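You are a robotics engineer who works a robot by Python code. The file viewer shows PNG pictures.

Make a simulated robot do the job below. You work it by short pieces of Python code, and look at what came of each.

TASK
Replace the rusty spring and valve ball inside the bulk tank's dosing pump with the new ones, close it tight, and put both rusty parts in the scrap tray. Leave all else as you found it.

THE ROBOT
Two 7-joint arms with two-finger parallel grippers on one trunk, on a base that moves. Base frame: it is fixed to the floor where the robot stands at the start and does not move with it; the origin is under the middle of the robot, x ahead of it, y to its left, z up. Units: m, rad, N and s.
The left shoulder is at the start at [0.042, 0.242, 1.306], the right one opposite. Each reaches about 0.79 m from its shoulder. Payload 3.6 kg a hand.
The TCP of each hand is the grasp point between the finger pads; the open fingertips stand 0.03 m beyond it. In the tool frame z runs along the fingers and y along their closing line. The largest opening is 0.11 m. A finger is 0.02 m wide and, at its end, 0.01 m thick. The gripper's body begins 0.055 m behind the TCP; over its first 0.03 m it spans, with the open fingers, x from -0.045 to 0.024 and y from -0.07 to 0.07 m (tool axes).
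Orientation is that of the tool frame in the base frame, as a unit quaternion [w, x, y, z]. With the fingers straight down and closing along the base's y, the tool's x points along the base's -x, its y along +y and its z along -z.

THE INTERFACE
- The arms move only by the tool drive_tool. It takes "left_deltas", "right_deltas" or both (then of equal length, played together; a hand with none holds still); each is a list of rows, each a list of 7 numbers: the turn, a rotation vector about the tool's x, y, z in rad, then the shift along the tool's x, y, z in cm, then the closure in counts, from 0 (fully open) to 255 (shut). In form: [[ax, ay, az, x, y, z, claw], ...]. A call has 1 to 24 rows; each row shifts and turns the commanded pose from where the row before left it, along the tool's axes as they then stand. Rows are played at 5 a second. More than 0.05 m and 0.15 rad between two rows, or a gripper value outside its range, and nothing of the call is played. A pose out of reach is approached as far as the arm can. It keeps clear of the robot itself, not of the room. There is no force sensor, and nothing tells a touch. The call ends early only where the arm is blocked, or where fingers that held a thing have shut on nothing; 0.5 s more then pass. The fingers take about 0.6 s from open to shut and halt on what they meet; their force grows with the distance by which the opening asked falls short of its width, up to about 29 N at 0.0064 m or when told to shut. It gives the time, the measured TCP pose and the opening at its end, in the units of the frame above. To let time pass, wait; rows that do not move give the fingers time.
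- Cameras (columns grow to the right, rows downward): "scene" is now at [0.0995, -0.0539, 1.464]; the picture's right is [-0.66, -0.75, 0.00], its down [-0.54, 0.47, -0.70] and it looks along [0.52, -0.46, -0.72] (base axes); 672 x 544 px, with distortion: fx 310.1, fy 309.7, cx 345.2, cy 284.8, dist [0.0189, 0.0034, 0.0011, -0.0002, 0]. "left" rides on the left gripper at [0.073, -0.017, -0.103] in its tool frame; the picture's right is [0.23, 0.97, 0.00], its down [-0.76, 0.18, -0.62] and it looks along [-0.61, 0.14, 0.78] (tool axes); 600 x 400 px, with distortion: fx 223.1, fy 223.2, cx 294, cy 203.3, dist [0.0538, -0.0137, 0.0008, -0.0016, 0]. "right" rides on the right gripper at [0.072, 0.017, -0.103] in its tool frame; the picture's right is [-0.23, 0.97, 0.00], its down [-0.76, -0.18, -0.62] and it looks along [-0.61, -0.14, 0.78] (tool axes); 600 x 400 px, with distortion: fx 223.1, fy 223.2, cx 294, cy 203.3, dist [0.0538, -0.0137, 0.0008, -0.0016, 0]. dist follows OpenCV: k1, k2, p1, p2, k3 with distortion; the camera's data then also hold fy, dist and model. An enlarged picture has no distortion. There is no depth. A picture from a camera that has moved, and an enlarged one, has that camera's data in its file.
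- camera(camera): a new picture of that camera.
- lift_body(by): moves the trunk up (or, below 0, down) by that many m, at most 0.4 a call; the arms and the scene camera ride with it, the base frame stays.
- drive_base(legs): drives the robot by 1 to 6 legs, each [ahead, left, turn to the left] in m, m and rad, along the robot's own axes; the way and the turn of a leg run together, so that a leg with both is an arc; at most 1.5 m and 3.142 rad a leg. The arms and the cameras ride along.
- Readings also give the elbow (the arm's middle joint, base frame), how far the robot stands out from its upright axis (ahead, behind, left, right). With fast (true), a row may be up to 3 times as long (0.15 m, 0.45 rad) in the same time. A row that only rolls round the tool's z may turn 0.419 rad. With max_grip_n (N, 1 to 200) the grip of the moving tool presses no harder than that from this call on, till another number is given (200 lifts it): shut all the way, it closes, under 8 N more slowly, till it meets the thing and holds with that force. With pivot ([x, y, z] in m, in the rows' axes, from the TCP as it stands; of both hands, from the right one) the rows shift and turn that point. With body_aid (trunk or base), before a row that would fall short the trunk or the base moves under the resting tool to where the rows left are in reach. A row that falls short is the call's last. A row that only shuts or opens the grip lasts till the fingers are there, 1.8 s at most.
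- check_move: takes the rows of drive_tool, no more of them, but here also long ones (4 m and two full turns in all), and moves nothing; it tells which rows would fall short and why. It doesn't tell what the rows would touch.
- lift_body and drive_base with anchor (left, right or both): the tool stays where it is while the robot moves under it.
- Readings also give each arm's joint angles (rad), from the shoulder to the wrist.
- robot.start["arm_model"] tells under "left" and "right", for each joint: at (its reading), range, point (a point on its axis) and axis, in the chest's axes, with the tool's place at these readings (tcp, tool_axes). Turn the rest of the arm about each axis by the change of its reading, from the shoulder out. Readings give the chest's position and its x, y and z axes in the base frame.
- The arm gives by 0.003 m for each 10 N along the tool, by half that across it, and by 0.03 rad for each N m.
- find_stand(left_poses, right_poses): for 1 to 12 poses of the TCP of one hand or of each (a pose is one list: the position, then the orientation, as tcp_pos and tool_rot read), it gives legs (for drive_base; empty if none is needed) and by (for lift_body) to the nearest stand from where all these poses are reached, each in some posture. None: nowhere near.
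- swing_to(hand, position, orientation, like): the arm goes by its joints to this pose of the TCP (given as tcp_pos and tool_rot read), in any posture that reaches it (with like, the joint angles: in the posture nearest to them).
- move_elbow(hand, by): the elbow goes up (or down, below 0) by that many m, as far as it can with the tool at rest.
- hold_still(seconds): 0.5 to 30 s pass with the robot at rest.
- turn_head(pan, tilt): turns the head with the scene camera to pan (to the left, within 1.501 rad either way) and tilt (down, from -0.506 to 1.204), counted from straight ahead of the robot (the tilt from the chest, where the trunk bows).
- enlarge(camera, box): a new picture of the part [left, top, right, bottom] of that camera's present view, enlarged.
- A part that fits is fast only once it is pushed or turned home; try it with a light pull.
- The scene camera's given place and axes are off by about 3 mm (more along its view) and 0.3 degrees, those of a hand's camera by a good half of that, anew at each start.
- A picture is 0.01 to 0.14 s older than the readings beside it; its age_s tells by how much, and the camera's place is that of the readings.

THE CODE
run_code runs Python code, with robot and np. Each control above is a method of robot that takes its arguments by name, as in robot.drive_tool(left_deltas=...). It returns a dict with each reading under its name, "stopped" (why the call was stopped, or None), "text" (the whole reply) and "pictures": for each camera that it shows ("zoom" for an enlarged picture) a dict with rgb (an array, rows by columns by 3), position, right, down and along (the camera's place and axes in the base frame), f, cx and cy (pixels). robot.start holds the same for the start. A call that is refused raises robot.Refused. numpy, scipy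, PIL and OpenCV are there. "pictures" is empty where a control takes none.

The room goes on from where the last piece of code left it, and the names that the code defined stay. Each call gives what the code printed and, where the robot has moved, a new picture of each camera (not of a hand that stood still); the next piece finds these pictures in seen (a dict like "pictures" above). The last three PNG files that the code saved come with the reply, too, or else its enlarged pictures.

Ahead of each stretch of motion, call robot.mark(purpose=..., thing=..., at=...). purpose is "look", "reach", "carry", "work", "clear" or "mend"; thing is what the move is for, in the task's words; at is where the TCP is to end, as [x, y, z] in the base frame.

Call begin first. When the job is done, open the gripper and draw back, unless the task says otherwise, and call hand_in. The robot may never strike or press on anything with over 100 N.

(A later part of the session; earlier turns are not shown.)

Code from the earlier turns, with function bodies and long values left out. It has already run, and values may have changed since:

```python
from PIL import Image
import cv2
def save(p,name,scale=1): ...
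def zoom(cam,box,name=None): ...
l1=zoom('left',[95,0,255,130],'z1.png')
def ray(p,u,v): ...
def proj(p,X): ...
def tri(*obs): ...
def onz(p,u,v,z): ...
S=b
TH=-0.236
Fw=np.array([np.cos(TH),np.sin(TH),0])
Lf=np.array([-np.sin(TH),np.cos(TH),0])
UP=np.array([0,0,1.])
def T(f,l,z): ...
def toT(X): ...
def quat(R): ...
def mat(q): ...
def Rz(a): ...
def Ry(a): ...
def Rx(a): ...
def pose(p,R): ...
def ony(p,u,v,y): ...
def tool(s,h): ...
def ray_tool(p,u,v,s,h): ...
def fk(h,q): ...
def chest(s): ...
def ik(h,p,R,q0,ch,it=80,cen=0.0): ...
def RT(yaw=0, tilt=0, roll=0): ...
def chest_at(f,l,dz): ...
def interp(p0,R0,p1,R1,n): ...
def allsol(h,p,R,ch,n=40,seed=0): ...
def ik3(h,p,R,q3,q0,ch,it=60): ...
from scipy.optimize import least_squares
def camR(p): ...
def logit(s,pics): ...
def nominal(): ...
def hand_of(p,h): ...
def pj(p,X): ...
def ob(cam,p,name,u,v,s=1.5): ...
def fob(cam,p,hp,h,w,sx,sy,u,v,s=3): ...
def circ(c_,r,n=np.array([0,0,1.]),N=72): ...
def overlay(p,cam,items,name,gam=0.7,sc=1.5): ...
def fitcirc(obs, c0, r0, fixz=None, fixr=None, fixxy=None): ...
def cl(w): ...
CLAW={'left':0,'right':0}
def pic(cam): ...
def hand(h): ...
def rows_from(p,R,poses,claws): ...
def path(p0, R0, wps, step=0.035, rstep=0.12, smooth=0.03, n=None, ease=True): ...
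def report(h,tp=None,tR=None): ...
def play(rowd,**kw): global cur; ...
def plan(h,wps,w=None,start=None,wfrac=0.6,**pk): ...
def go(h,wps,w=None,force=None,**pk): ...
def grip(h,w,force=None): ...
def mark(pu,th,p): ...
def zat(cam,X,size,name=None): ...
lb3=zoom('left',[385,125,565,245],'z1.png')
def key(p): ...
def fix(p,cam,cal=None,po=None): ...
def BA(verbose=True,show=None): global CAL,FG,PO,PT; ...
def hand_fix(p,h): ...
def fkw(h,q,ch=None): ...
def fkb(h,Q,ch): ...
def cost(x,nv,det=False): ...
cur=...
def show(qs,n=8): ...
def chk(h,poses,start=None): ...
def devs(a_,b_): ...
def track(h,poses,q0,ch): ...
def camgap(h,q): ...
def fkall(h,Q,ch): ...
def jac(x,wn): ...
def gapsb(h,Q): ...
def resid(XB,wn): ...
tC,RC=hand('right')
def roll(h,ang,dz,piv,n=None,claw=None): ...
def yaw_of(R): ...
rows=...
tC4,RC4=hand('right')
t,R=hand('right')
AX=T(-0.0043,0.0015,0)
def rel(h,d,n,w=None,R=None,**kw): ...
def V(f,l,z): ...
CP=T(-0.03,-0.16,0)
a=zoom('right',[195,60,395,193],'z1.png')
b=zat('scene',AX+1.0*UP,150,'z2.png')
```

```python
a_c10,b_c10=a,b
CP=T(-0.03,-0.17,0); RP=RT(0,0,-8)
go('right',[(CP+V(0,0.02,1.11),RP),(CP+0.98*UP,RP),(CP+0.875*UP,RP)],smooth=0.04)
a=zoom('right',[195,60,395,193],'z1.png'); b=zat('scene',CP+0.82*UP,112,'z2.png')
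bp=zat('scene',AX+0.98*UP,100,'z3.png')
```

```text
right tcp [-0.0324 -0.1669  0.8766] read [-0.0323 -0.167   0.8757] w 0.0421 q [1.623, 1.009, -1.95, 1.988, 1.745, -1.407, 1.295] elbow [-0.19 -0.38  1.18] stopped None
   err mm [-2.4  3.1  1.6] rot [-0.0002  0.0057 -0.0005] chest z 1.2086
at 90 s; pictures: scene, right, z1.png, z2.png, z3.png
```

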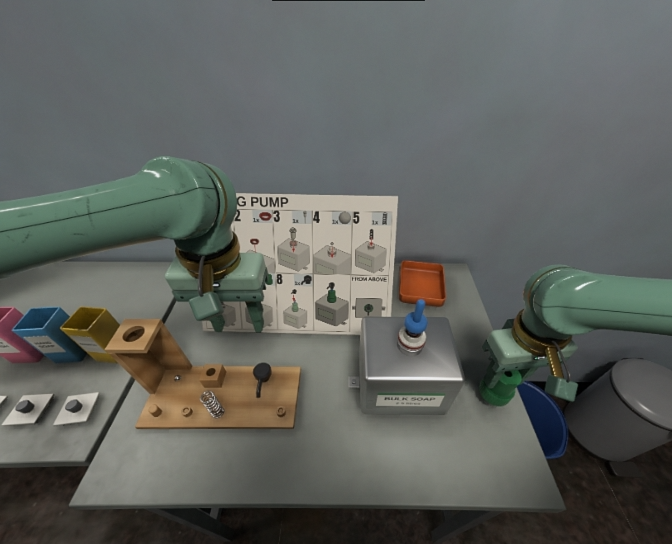

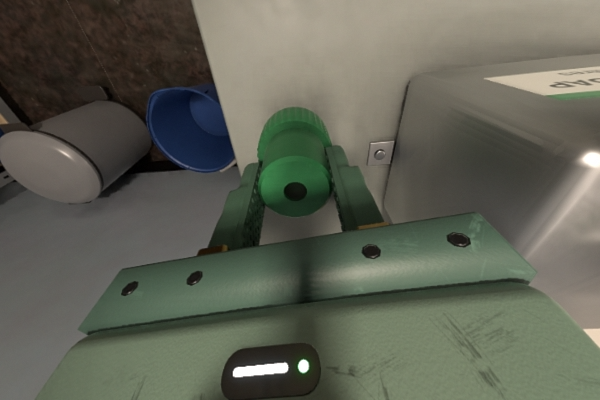

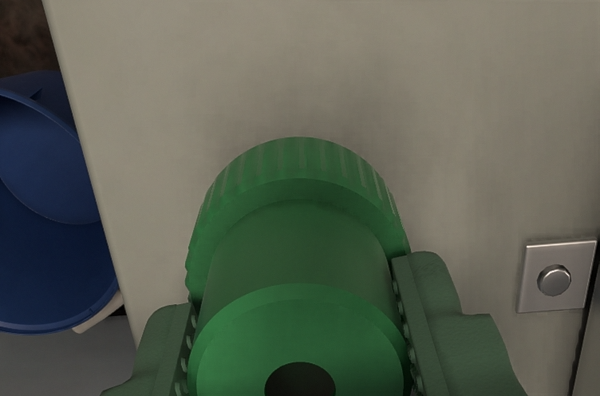

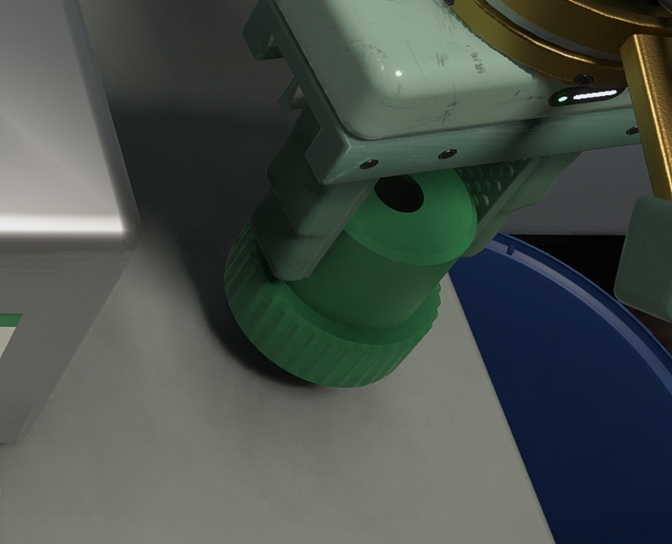

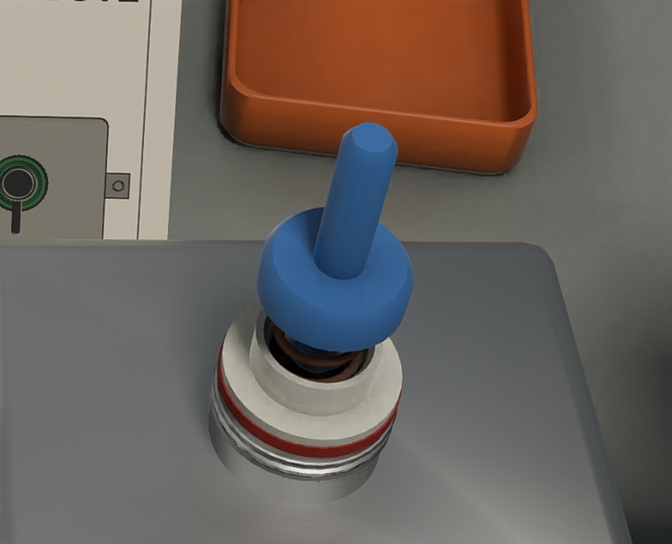

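```python
play({'right':rel('right',V(0,0,-0.018),3)+rel('right',V(0,0,-0.006),2)}); report('right'); tCp,RCp=hand('right')
a=zoom('right',[195,60,395,193],'z1.png'); b=zat('scene',CP+0.82*UP,112,'z2.png')
for n,uvs,z in [('rim outer',[(254,330),(262,355),(285,375),(320,383),(355,376),(374,355)],0.955),('flange top',[(222,355),(235,320),(245,412),(280,434),(320,441),(370,427),(402,380),(390,340)],0.945),('flange low',[(220,368),(245,418),(320,449),(370,435),(401,390)],0.94),('gasket low',[(218,380),(245,430),(318,459),(370,442),(398,402)],0.935),('piston flange top',[(262,260),(335,311),(290,298),(385,297),(408,262),(300,212)],0.98),('piston flange low',[(262,303),(285,337),(335,352),(380,340),(405,312)],0.97)]:
    c2,r2,e=fitcirc([('scene',bp,uvs)],AX+z*UP,0.02,fixxy=AX); print(n,toT(c2),round(r2,4),round(e,4))
def onaxis(p,cam,u,v,A):
    o,d=ray(fix(p,cam),u,v); s=((A-o)[:2]@d[:2])/(d[:2]@d[:2]); return o+s*d
print(toT(onaxis(bp,'scene',372,138,AX)))
```

```text
right tcp [-0.0305 -0.1679  0.8513] read [-0.0301 -0.168   0.8516] w 0.0421 q [1.562, 0.984, -1.951, 1.937, 1.688, -1.353, 1.269] elbow [-0.19 -0.38  1.17] stopped None
rim outer [-0.0043  0.0015  0.9562] 0.0142 0.0009
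flange top [-0.0043  0.0015  0.9441] 0.0215 0.0004
flange low [-0.0043  0.0015  0.9415] 0.0217 0.0002
gasket low [-0.0043  0.0015  0.9374] 0.0217 0.0002
piston flange top [-0.0043  0.0015  0.9857] 0.0156 0.0012
piston flange low [-0.0043  0.0015  0.973 ] 0.0167 0.0004
[-0.0043  0.0016  1.0276]
at 91 s; pictures: scene, right, z1.png, z2.png
```

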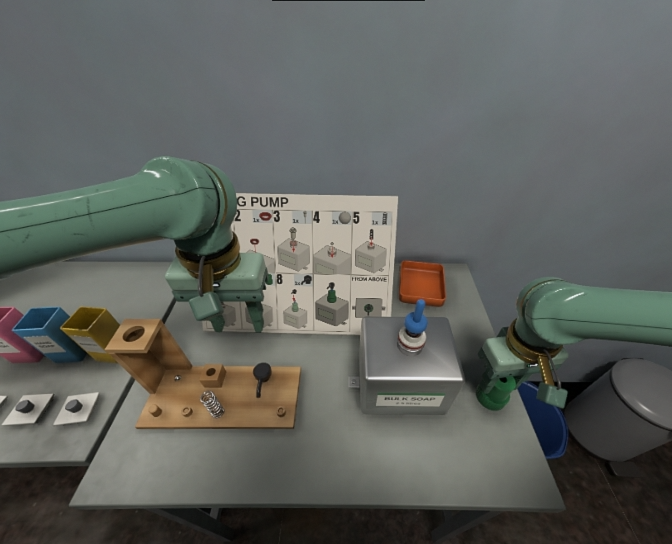

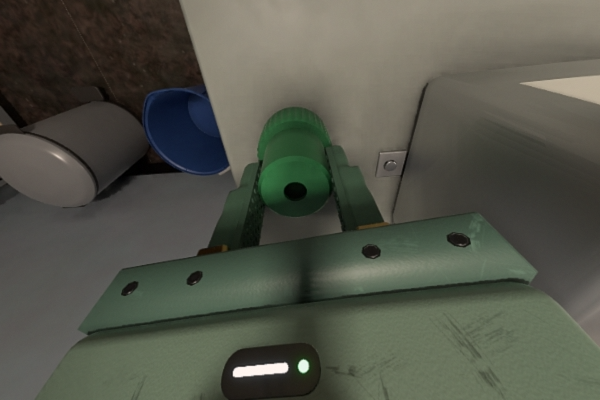

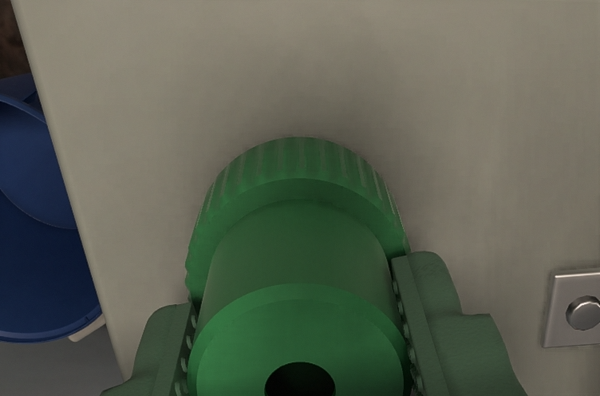

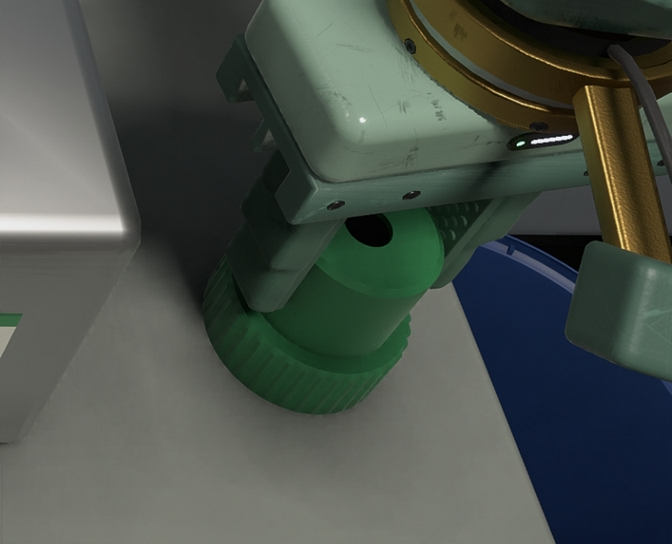

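```python
play({'right':rel('right',V(0,0,-0.0025),1)}); report('right')
g=T(-0.025,-0.20,1.02)
mark('clear','pump collar',g)
grip('right',0.06); tCp,RCp=hand('right')
go('right',[(tCp+0.06*UP,RP),(g,RT(15))],w=0.06)
a_cp=zat('right',CP+0.85*UP,100); b_cp=zat('scene',CP+0.82*UP,112,'z3.png')
R0=RT(0.3)
g=AX+1.036*UP
mark('reach','pump piston',g)
go('left',[(T(-0.006,0.15,1.09),R0),(AX+1.095*UP,R0),(g,R0)],w=0.035,smooth=0.025)
a=zat('left',AX+1.0*UP,130,'z1.png'); b=zat('scene',AX+1.0*UP,112,'z2.png')
```

```text
right tcp [-0.0311 -0.1685  0.8507] read [-0.0303 -0.1681  0.8515] w 0.0421 q [1.56, 0.988, -1.951, 1.939, 1.681, -1.349, 1.271] elbow [-0.19 -0.38  1.17] stopped None
right tcp [-0.0313 -0.1692  0.8496] read [-0.0312 -0.1686  0.8475] w 0.0601 q [1.557, 0.983, -1.951, 1.932, 1.686, -1.347, 1.265] elbow [-0.19 -0.37  1.17] stopped None
right tcp [-0.0279 -0.1997  1.02  ] read [-0.0258 -0.1995  1.0181] w 0.0601 q [1.936, 1.162, -1.838, 2.066, 2.176, -1.78, 1.183] elbow [-0.23 -0.41  1.23] stopped None
   err mm [-2.9  0.3 -0. ] rot [-0.     -0.0079  0.0016] chest z 1.2086
left tcp [-0.005  -0.0014  1.0326] read [-0.0053 -0.0006  1.0322] w 0.0361 q [1.714, -0.143, -1.522, 1.283, 2.222, -1.984, 2.07] elbow [-0.07  0.28  1.21] stopped None
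   err mm [-0.7 -2.9 -3.4] rot [ 0.0014  0.0003 -0.0084] chest z 1.2065
at 96 s; pictures: scene, right, left, z3.png, z1.png, z2.png
```

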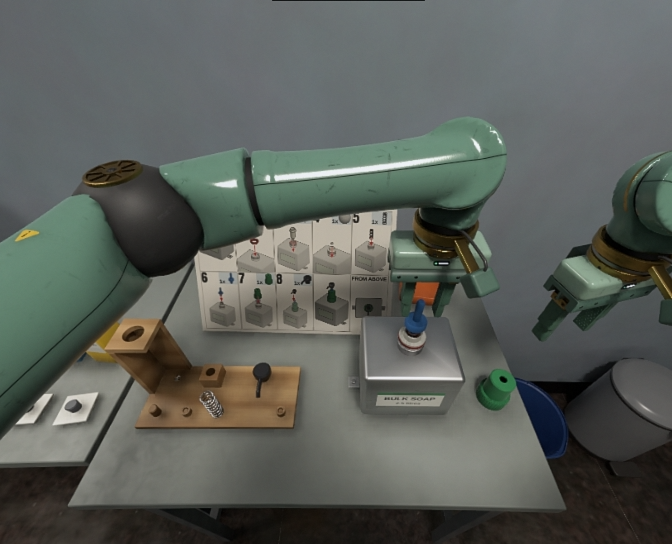

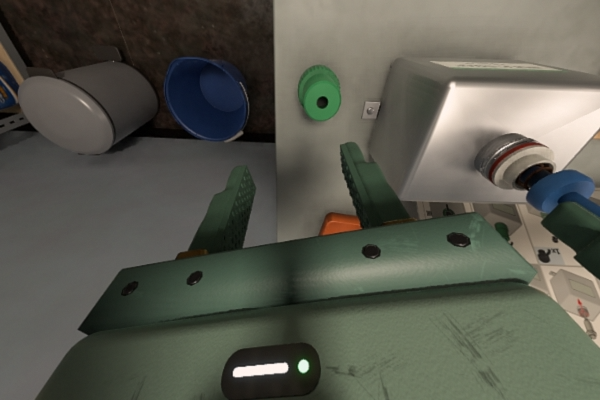

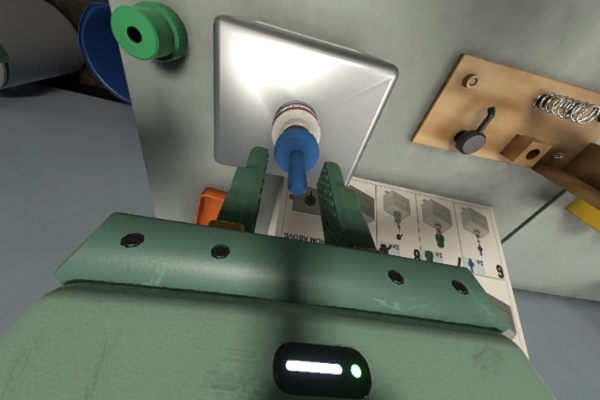

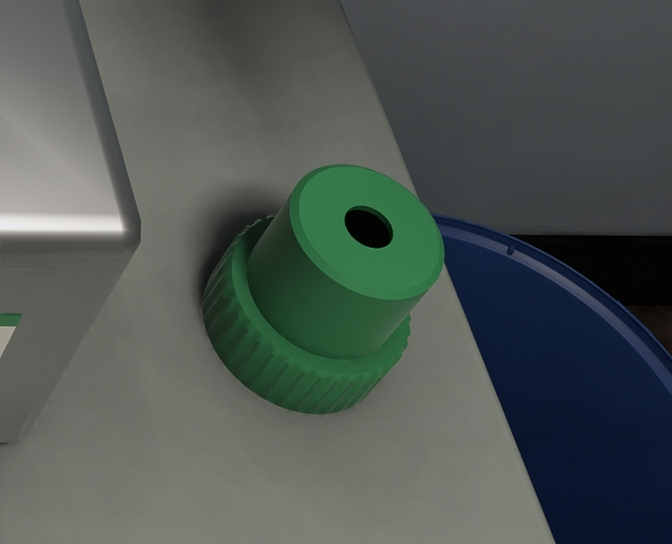

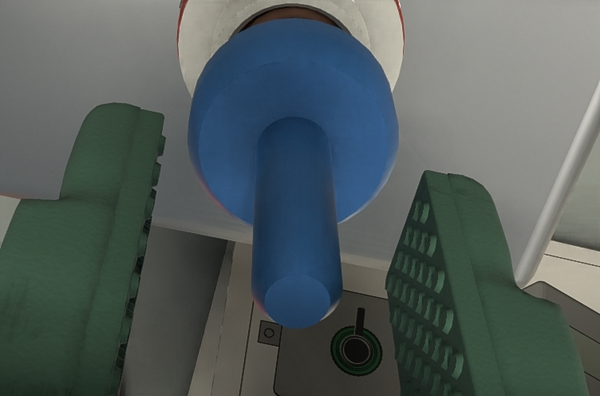

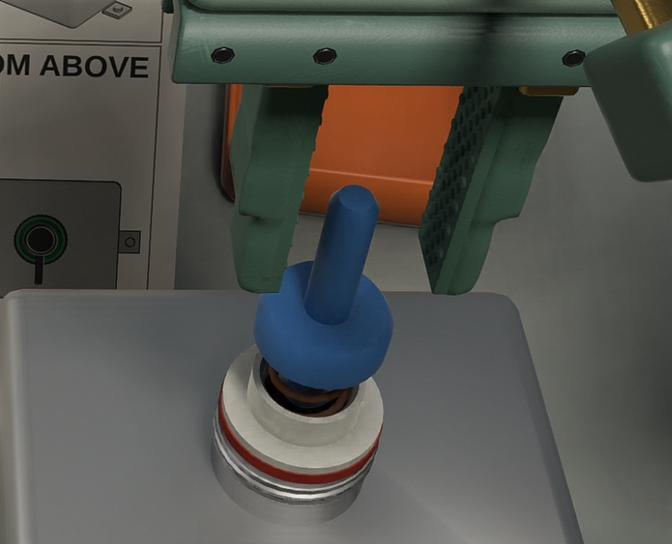

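```python
r_side=zoom('right',[470,120,600,207],'z3.png')
t,R=hand('left')
X,e=tri((fix(a,'left'),297,302),(fix(b,'scene'),356,197)); print(toT(X),e,R.T@(X-t))
d=R.T@(X-t)
play({'left':[[0,0,0,float(d[0]*100),float(d[1]*100),-0.1,cl(0.024)],[0,0,0,0,0,0,cl(0.02)],[0,0,0,0,0,0,255]]},max_grip_n=15); report('left')
tP,RP_=hand('left'); a_p0=zoom('left',[230,110,360,197]); b_p0=zat('scene',AX+1.0*UP,112)
mark('carry','pump piston',PT['blockhole']+0.062*UP)
play({'left':rel('left',V(0,0,0.045),5)}); report('left')
a=zoom('left',[230,110,360,197],'z1.png'); b=zat('scene',AX+1.0*UP,112,'z2.png')
```

```text
[-0.0031  0.0012  1.0263] [0.0004, 0.0004] [-0.0019  0.0026  0.0063]
left tcp [-0.0029  0.0019  1.0336] read [-0.0043  0.003   1.0346] w 0.0109 q [1.714, -0.127, -1.518, 1.3, 2.215, -1.977, 2.07] elbow [-0.08  0.28  1.21] stopped None
left tcp [-0.0044  0.0018  1.079 ] read [-0.0036  0.0035  1.078 ] w 0.0109 q [1.81, -0.131, -1.484, 1.286, 2.335, -2.049, 2.103] elbow [-0.08  0.28  1.24] stopped None
at 99 s; pictures: scene, left, z3.png, z1.png, z2.png
```

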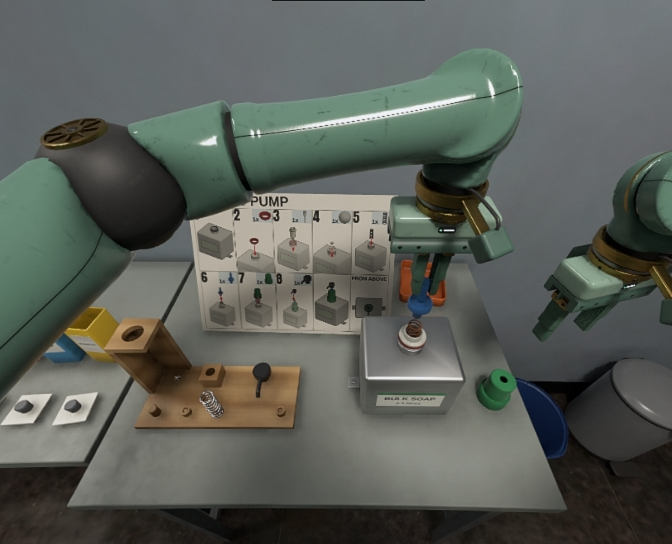

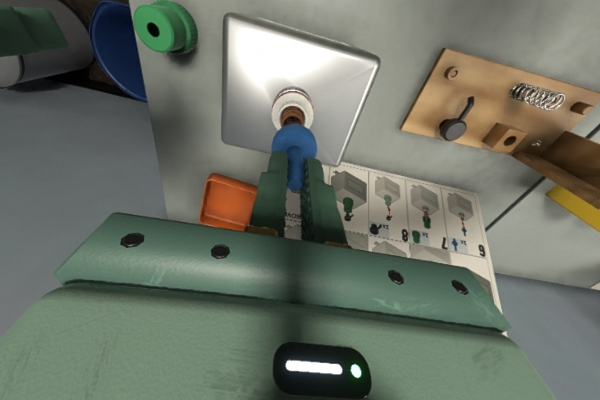

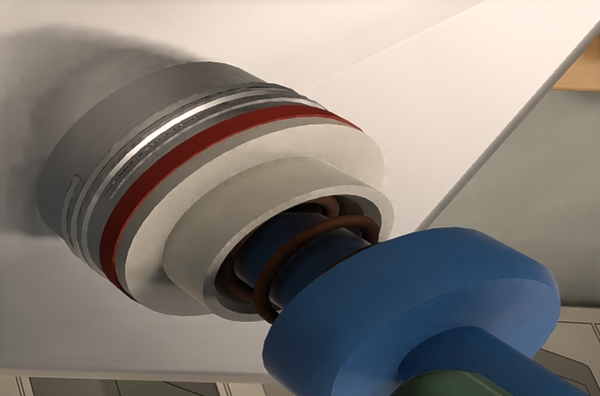

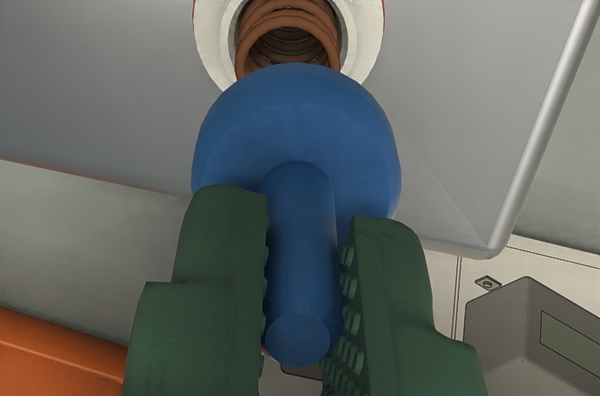

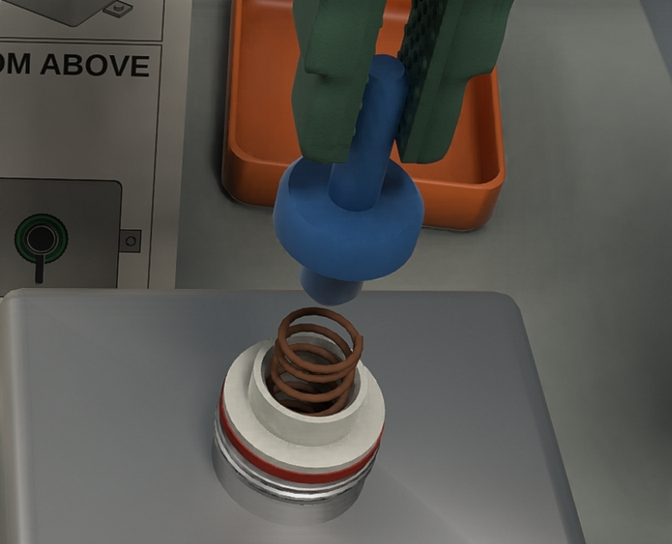

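```python
a_p1,b_p1=a,b
r_side2=zoom('right',[470,120,600,230],'z1.png')
a_sp=zoom('left',[245,75,345,142],'z2.png')
t,R=hand('left')
X,e=tri((fix(a,'left'),297,340),(fix(b,'scene'),386,67)); print('stem top tool',R.T@(X-t),e)
X2,e=tri((fix(a,'left'),297,190),(fix(b,'scene'),356,193)); print('stem foot tool',R.T@(X2-t),e)
c2,r2,e=fitcirc([('scene',b,[(302,285),(310,298),(330,305),(350,301),(360,290)])],X2-0.04*UP,0.007,fixxy=X2); print('pin',R.T@(c2-t),r2,e)
c2,r2,e=fitcirc([('right',r_side,[(203,290),(225,240),(265,205),(310,187),(350,184),(385,197),(394,220),(225,319)]),('scene',b,[(252,372),(262,398),(290,416),(315,419),(350,408),(363,385)])],AX+0.956*UP,0.015); print('rim',toT(c2),r2,e); RIM=c2
c2,r2,e=fitcirc([('right',r_side,[(124,265),(150,205),(200,160),(260,131),(320,124),(365,138),(384,170),(150,308)]),('scene',b,[(222,395),(235,438),(270,463),(305,469),(350,458),(384,415)])],AX+0.944*UP,0.02); print('flange',toT(c2),r2,e); FLG=c2
c2,r2,e=fitcirc([('left',lb3,[(114,200),(125,175),(155,158),(185,157),(199,175),(185,203),(155,220),(128,219)])],PT['blockhole'],0.008,fixz=PT['blockhole'][2]); print('hole',toT(c2),r2,e)
```

```text
stem top tool [-0.0008  0.0007  0.0089] [0.0005, 0.0005]
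stem foot tool [0.0011 0.0004 0.0492] [0.0007, 0.0007]
pin [0.0012 0.0005 0.0833] 0.006872008143804696 0.0006600910899967775
rim [-0.0049  0.0021  0.9555] 0.014695060070230952 0.0010133809783823117
flange [-0.005   0.0023  0.944 ] 0.021431583672396066 0.0006673841181323225
hole [-0.0025  0.366   0.8203] 0.008563410933689536 9.019665324427823e-05
at 99 s; pictures: z1.png, z2.png
```

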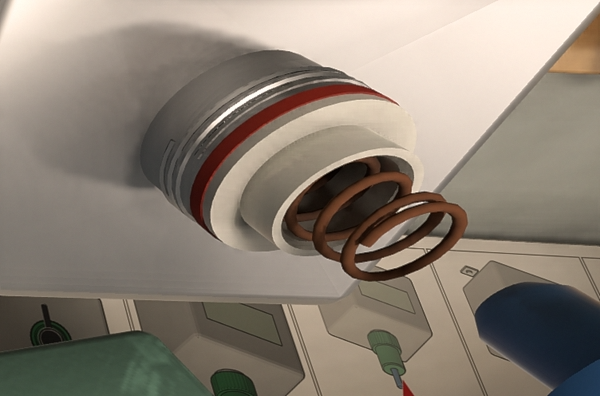

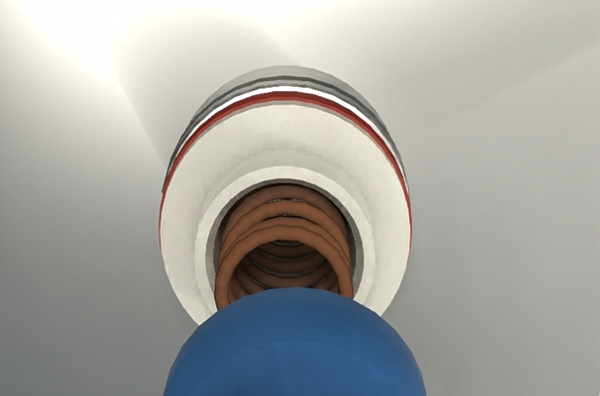

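```python
def fitcyl(obs,c0,r0,tilt=True):
    # silhouette points of a near-vertical cylinder; returns axis point at height c0[2], slope, radius
    rs=[ray(fix(p,cam),u,v) for cam,p,uvs in obs for u,v in uvs]
    def res(x):
        n=np.array([x[2],x[3],1.]); P_=np.r_[x[:2],c0[2]]; out=[]
        for o,d in rs:
            m=np.cross(n,d); out.append(abs((o-P_)@m)/np.linalg.norm(m)-x[4])
        return out+[x[2]*(0.003 if tilt else 10),x[3]*(0.003 if tilt else 10),0.2*(x[4]-r0)]
    s=least_squares(res,np.r_[c0[:2],0,0,r0],x_scale=[.001,.001,.02,.02,.001]); return np.r_[s.x[:2],c0[2]],Rz(-TH)[:2,:2]@s.x[2:4],s.x[4],float(np.sqrt(np.mean(s.fun**2)))
c2,sl,r2,e=fitcyl([('right',r_side2,[(575,289),(598,303),(490,347),(540,385)]),('scene',b,[(301,275),(364,283)])],t+R@np.array([0.001,0,0.078]),0.007,tilt=False); print(R.T@(c2-t),r2,e)
offP=R.T@(c2-t); offP[2]=0.0835; offP[1]=0.0002; offP[0]=(offP[0]+0.0012)/2; print(offP)
c3,r3,e=fitcirc([('right',r_side2,[(342,262),(365,280),(410,272),(450,248),(468,220),(445,202),(400,212),(365,232)]),('scene',b,[(279,330),(290,313),(312,307),(345,317),(364,345),(330,368),(295,357)])],AX+0.972*UP,0.01); print('old spring top',toT(c3),r3,e); OS=c3
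BH=PT['blockhole']
g=BH+0.008*UP-R0@offP
go('left',[(T(-0.004,0.20,1.07),R0),(np.r_[g[:2],0.99]+V(0,-0.02,0),R0),(g+0.04*UP,R0),(g,R0)],smooth=0.04)
a=zat('left',BH+0.015*UP,130,'z1.png'); b=zat('scene',BH+0.015*UP,112,'z2.png')
```

```text
[0.0007 0.0011 0.078 ] 0.0077182031057813055 0.00010907966733155128
[0.001  0.0002 0.0835]
old spring top [-0.0038  0.0008  0.9713] 0.010682375906968928 0.0007177323521069526
left tcp [-0.0045  0.3691  0.9123] read [-0.0044  0.3706  0.9134] w 0.0109 q [1.286, 0.946, -1.377, 1.927, 1.874, -1.838, 1.545] elbow [-0.19  0.59  1.13] stopped None
   err mm [-2.7  3.4  0.5] rot [0.0004 0.0008 0.0031] chest z 1.2071
at 102 s; pictures: scene, left, z1.png, z2.png
```

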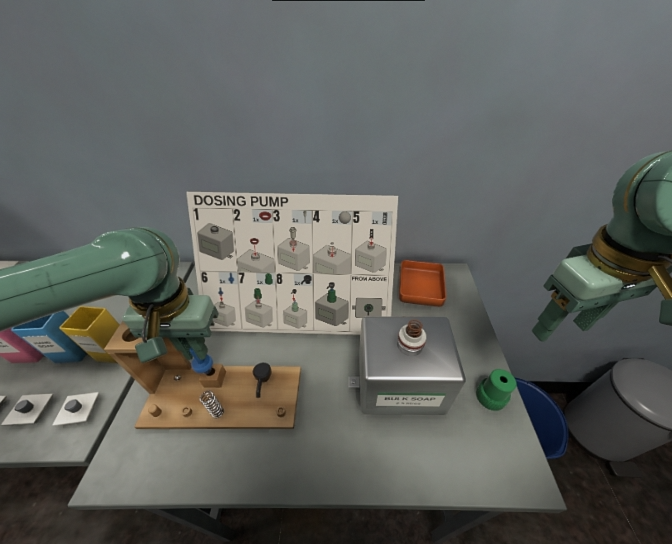

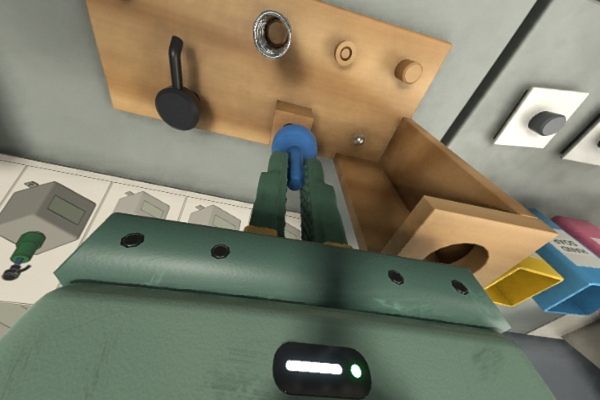

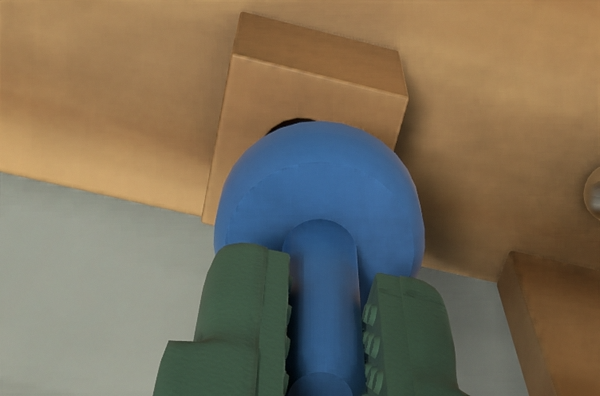

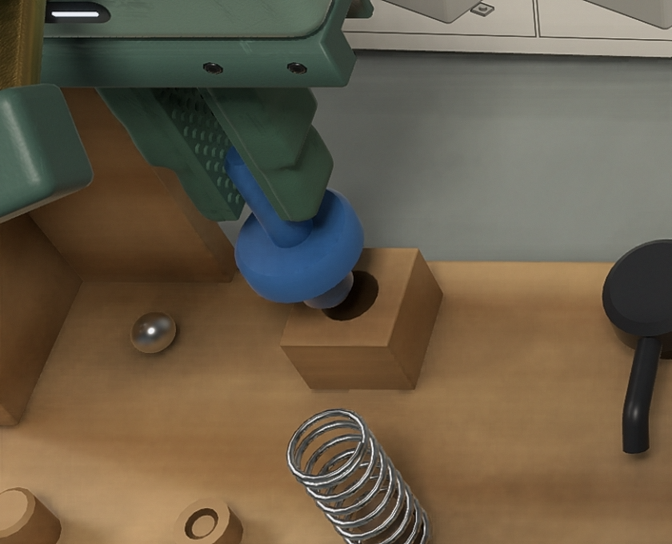

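```python
a_b0,b_b0=a,b
lb6=zoom('left',[310,95,440,182],'z1.png')
lb7=zoom('left',[235,0,365,87],'z2.png')
lb8=zoom('left',[370,170,580,310],'z3.png')
```

```text
at 102 s; pictures: z1.png, z2.png, z3.png
```

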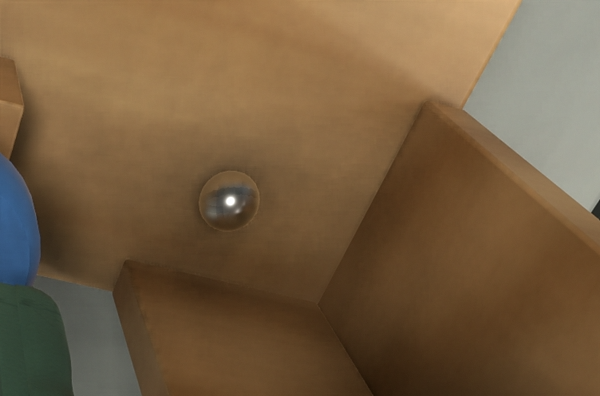

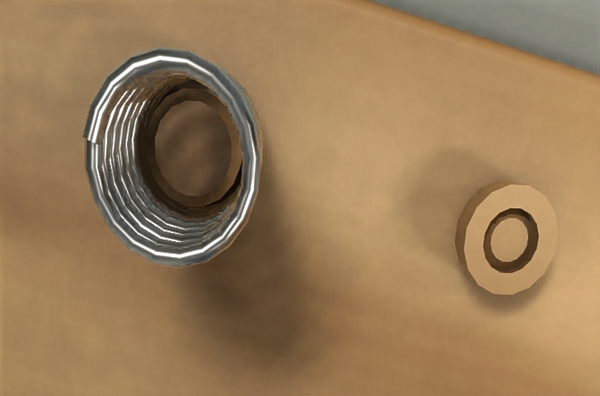

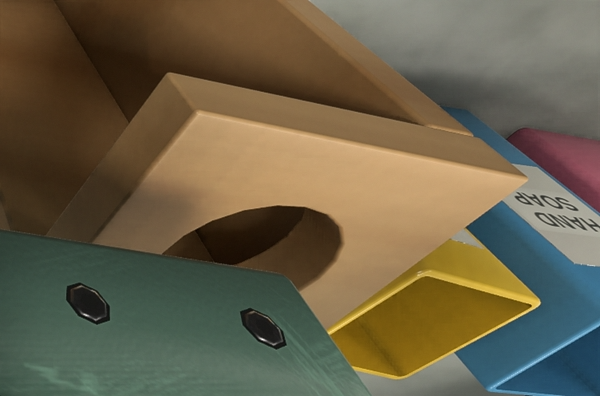

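```python
for k,uv in {'ball':(229.5,200.5),'wallbackR':(128,261),'wallcorner':(319,304),'wallleftF':(428,101)}.items(): ob('left',lb6,k,*uv)
ob('left',lb7,'springtop',172,157,3); ob('left',lb7,'ring1',511,240)
ob('scene',b_b0,'ball',153,332); ob('scene',b_b0,'blockhole',350,295,2)
for k,l_,s_,l1_ in [('plateFR',(197,110),(291,124),(325,240)),('plateFL',(528,178),(137,181),(414,283))]:
    ob('left',lb8,k,*l_,3); ob('scene',S,k,*s_,3); ob('left',l1,k,*l1_,2.5)
ob('left',a_b0,'blkFR',232,54); ob('left',lb3,'blkFR',131,104); ob('scene',b_b0,'blkFR',388,347)
ob('left',a_b0,'blkFL',409,97); ob('scene',b_b0,'blkFL',280,346)
BA(show=['ball','wallbackR','wallcorner','wallleftF','springtop','plateFR','plateFL','blockhole','blkFR','blkFL','stemtop'])
BH=PT['blockhole']; RB=RT(-70)
g=BH+0.006*UP-RB@offP
go('left',[(g,RB)])
a=zat('left',BH+0.015*UP,130,'z1.png'); b=zat('scene',BH+0.015*UP,112,'z2.png')
```

```text
scene [0.0013 0.0017 0.0006 0.0007 0.0016 0.0003]
left [ 0.0002  0.0001 -0.0002  0.0011 -0.0007 -0.0004]
right [-0.0008 -0.0001 -0.      0.      0.0001  0.0004]
finger [0.0097 0.0007 0.0284] pose rms [0.0001 0.0002 0.0001 0.0002 0.0003 0.0001]
ball [-0.0034  0.437   0.7965]
blkFL [-0.0193  0.383   0.8194]
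blkFR [-0.0194  0.3493  0.82  ]
blockhole [-0.003   0.366   0.8202]
plateFL [-0.0324  0.4811  0.9443]
plateFR [-0.0324  0.4218  0.944 ]
springtop [-0.0681  0.3411  0.8565]
stemtop [-0.004   0.0015  1.028 ]
wallbackR [0.0182 0.422  0.7903]
wallcorner [0.0181 0.4718 0.79  ]
wallleftF [-0.0319  0.472   0.79  ]
[(('left', 'peg1top'), [1.6, 0.2]), (('scene', 'springtop'), [1.4, 0.4])]
left tcp [-0.0029  0.363   0.9118] read [-0.0014  0.364   0.9117] w 0.0109 q [1.185, 0.909, -1.251, 1.913, 1.869, -1.923, 0.347] elbow [-0.2   0.58  1.11] stopped None
   err mm [-0.1 -2.   2. ] rot [-0.0015  0.002   0.0007] chest z 1.2094
at 105 s; pictures: scene, left, z1.png, z2.png
```

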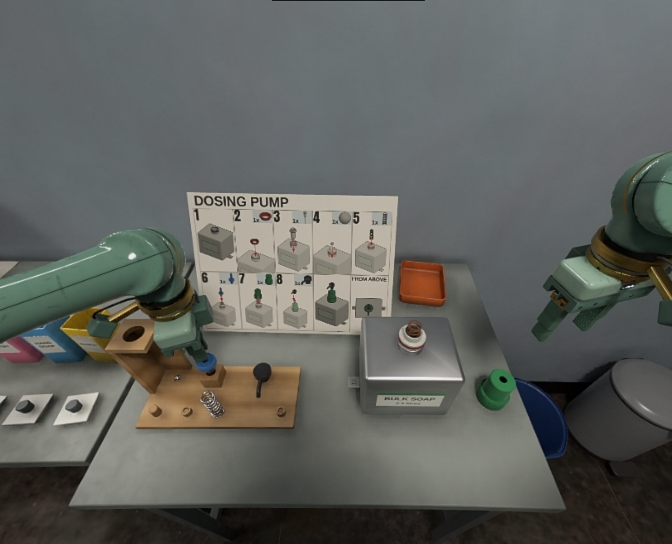

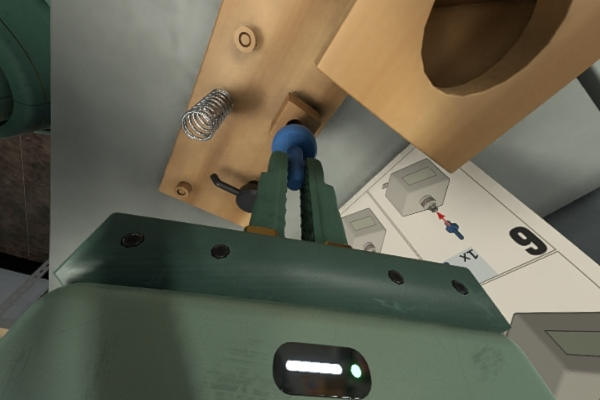

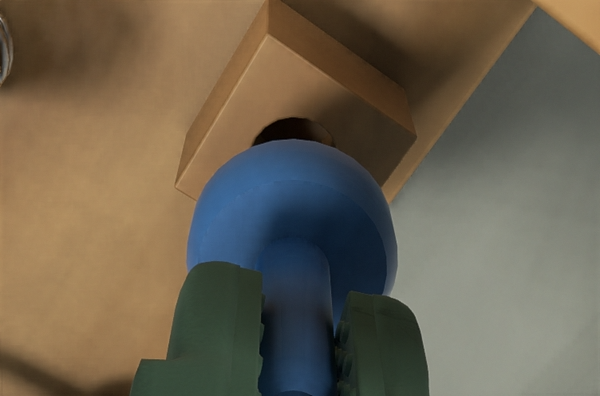

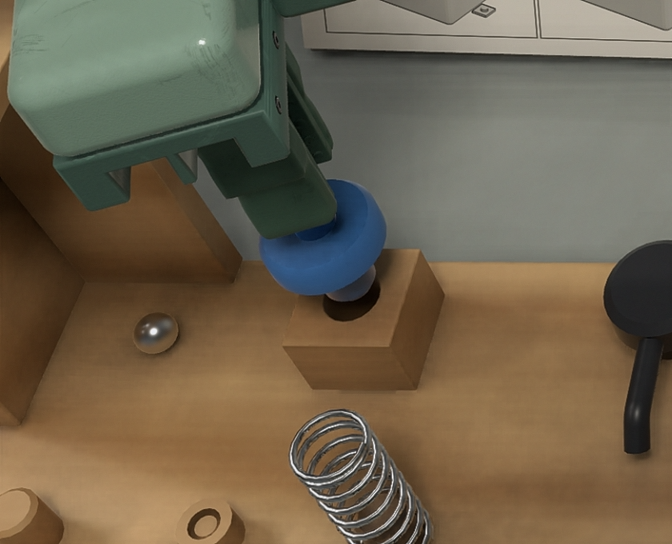

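```python
a_b1,b_b1=a,b
ob('left',a,'blkFL',268,35); ob('left',a,'blkFR',175,186); ob('scene',b,'blkFR',390,347); ob('scene',b,'blkFL',282,346); ob('scene',b,'ball',156,332.5)
BA(False); BH=PT['blockhole']
t,R=hand_fix(a,'left'); print(toT(t),toT(t+R@offP),toT(BH))
t0_,R0_=hand_fix(a_b0,'left')
def pin(t,R,o): return [circ(t+R@o,0.0062,N=30),circ(t+R@(o-[0,0,0.002]),0.0075,N=30),circ(t+R@np.r_[o[:2],0.061],0.0165,N=50)]
overlay(b,'scene',[circ(BH,0.0085,N=30)]+pin(t,R,offP),'z1.png'); overlay(b_b0,'scene',[circ(BH,0.0085,N=30)]+pin(t0_,R0_,offP),'z2.png'); overlay(a,'left',[circ(BH,0.0085,N=30)]+pin(t,R,offP),'z3.png')
for n in ('z1.png','z2.png'): Image.open(n).crop((330,230,690,520)).resize((1080,870),Image.LANCZOS).save(n)
```

```text
[-0.0022  0.3632  0.9119] [-0.0025  0.364   0.8284] [-0.0035  0.366   0.8205]
at 105 s; pictures: z3.png, z1.png, z2.png
```

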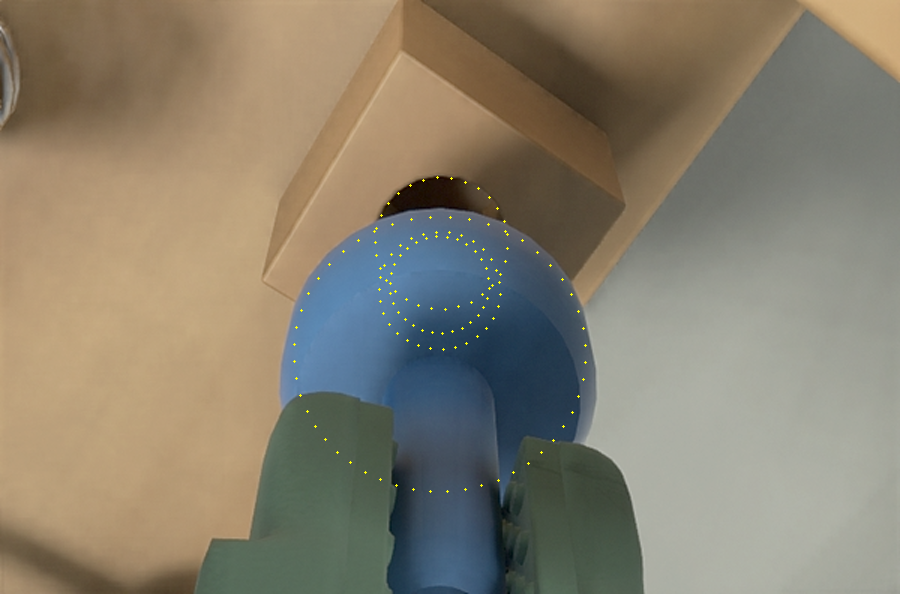

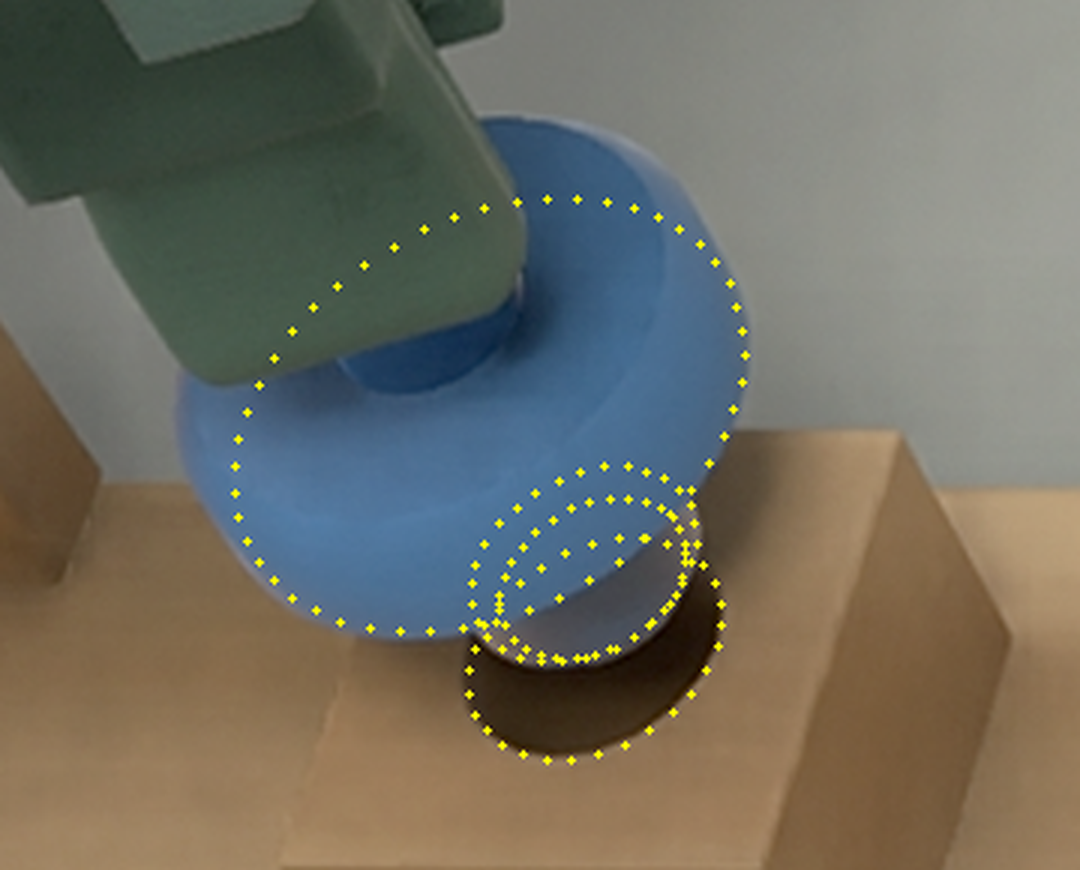

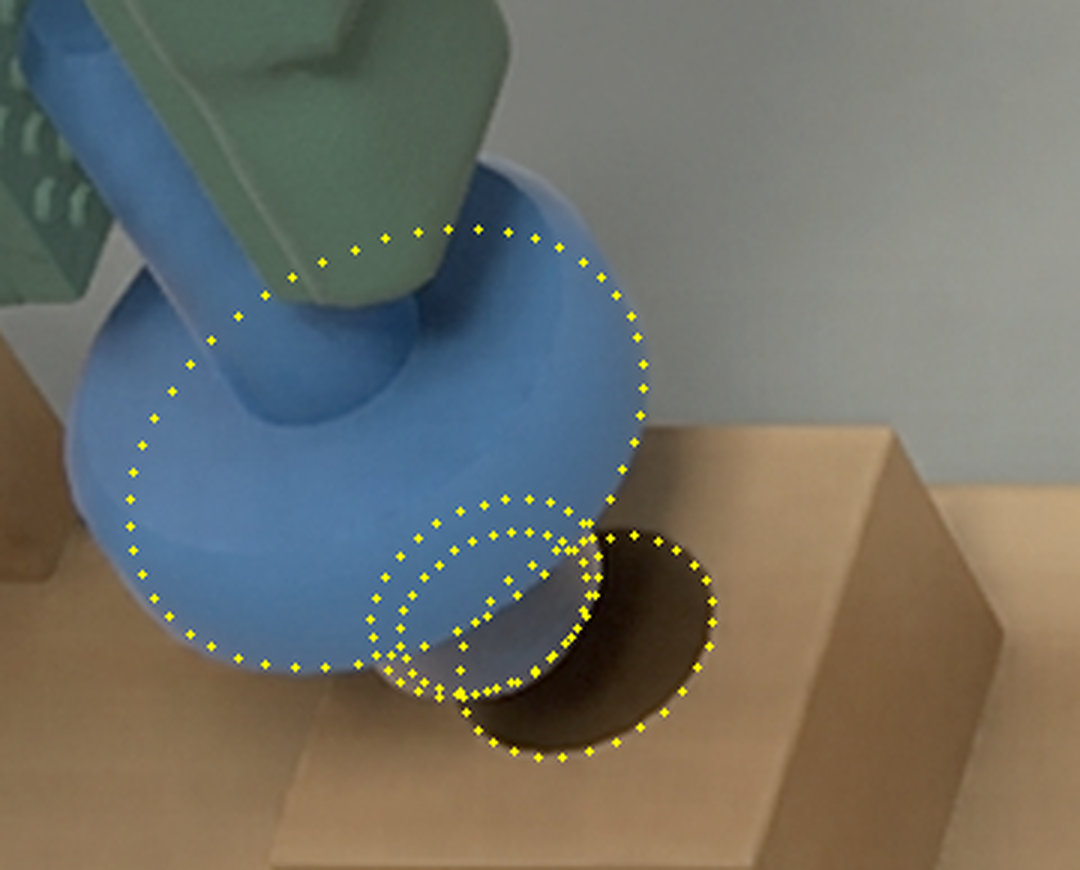

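```python
def est(h):
    t,R=hand(h); return (t+np.array(cur[h+'_tcp_pos']))/2,R
play({'left':rel('left',V(-0.0008,0.0018,-0.0055),2)}); report('left')
t,R=est('left'); e=toT(t+R@offP)-toT(BH); print(e)
a=zat('left',BH+0.015*UP,130); b=zat('scene',BH+0.015*UP,112)
def ovc(p,cam,items,X,name,half=130,gam=0.7):
    u,v=proj(fix(p,cam),X)[0]; sc=3
    im=(255*(np.asarray(p['rgb'])/255.)**gam).astype(np.uint8); im=cv2.resize(im,None,fx=sc,fy=sc,interpolation=cv2.INTER_CUBIC); q=fix(p,cam)
    for k,Y in enumerate(items):
        for uu,vv in proj(q,Y):
            if abs(uu)<5000 and abs(vv)<5000: cv2.circle(im,(int(round((uu+.5)*sc-.5)),int(round((vv+.5)*sc-.5))),2,[(255,255,0),(255,0,255),(0,255,255),(255,128,0)][k%4],-1)
    Image.fromarray(im).crop([int(sc*x) for x in (u-half,v-half*.8,u+half,v+half*.8)]).save(name)
its=[circ(BH,0.0085,N=30)]+pin(t,R,offP)[1:]
ovc(b,'scene',its,BH+0.01*UP,'z1.png'); ovc(a,'left',its,BH+0.01*UP,'z2.png')
```

```text
left tcp [-0.0029  0.3638  0.9058] read [-0.0018  0.3664  0.9068] w 0.0109 q [1.171, 0.913, -1.251, 1.911, 1.852, -1.909, 0.339] elbow [-0.2   0.58  1.1 ] stopped None
[ 0.0012 -0.0002  0.0023]
at 106 s; pictures: scene, left, z1.png, z2.png
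```

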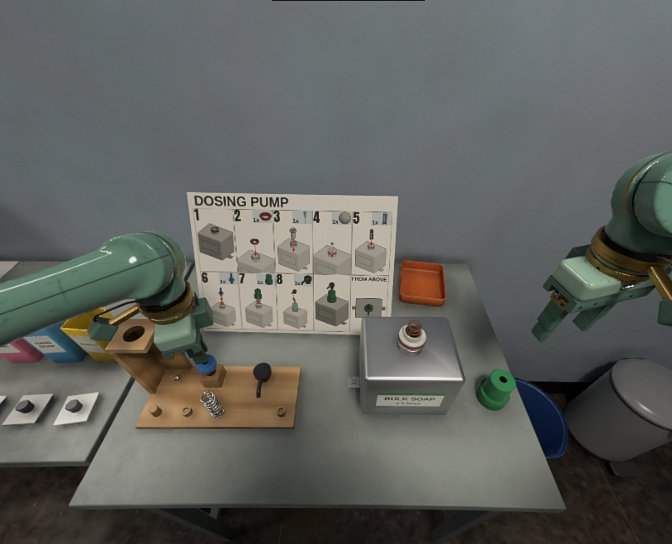

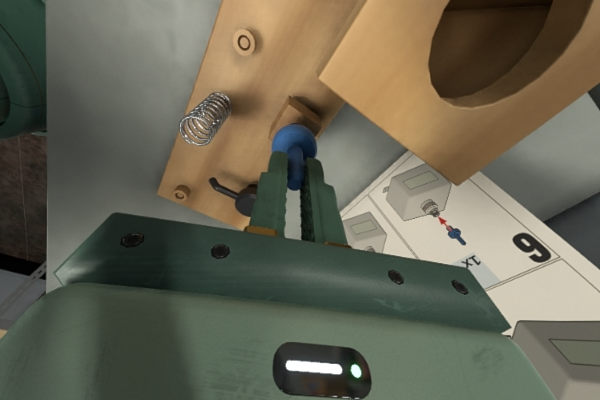

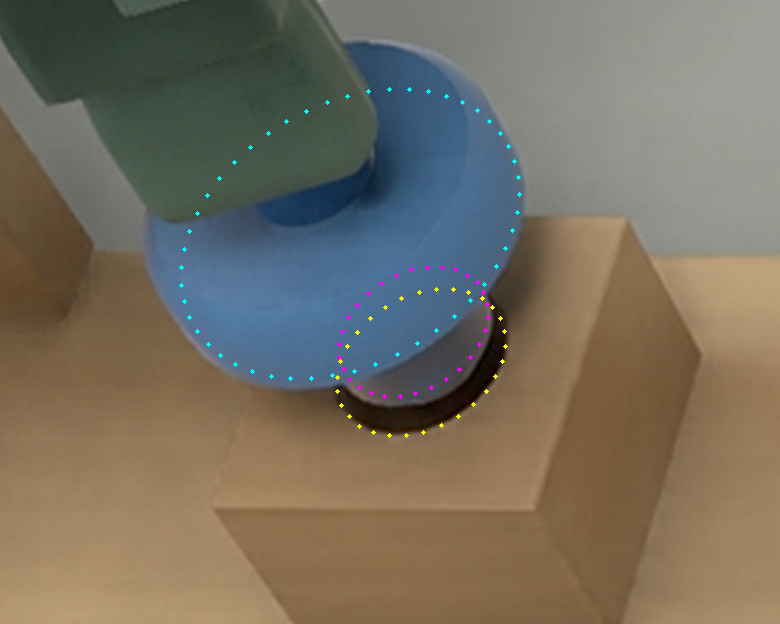

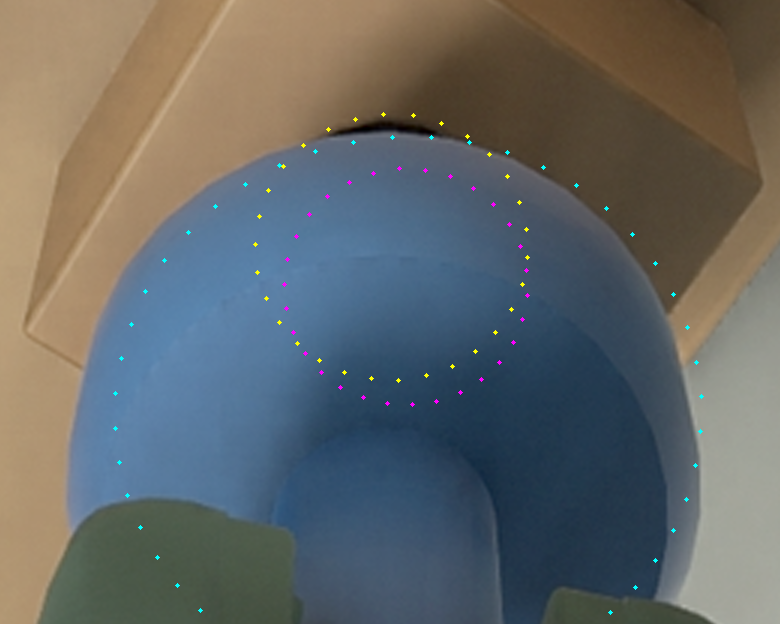

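```python
z0=est('left')[0][2]
play({'left':rel('left',V(-0.0005,0,-0.008),3)}); report('left')
if z0-est('left')[0][2]>0.006:
    play({'left':rel('left',V(0,0,-0.0135),3)}); report('left')
a=zoom('left',[230,110,360,197],'z1.png'); b=zat('scene',BH+0.015*UP,112,'z2.png')
```

```text
left tcp [-0.0037  0.365   0.8986] read [-0.0027  0.3653  0.8995] w 0.0109 q [1.154, 0.909, -1.253, 1.904, 1.827, -1.892, 0.326] elbow [-0.2   0.58  1.1 ] stopped None
left tcp [-0.0041  0.364   0.8846] read [-0.0028  0.3664  0.8841] w 0.0109 q [1.122, 0.901, -1.253, 1.883, 1.785, -1.861, 0.3] elbow [-0.2   0.58  1.1 ] stopped None
at 108 s; pictures: scene, left, z1.png, z2.png
```

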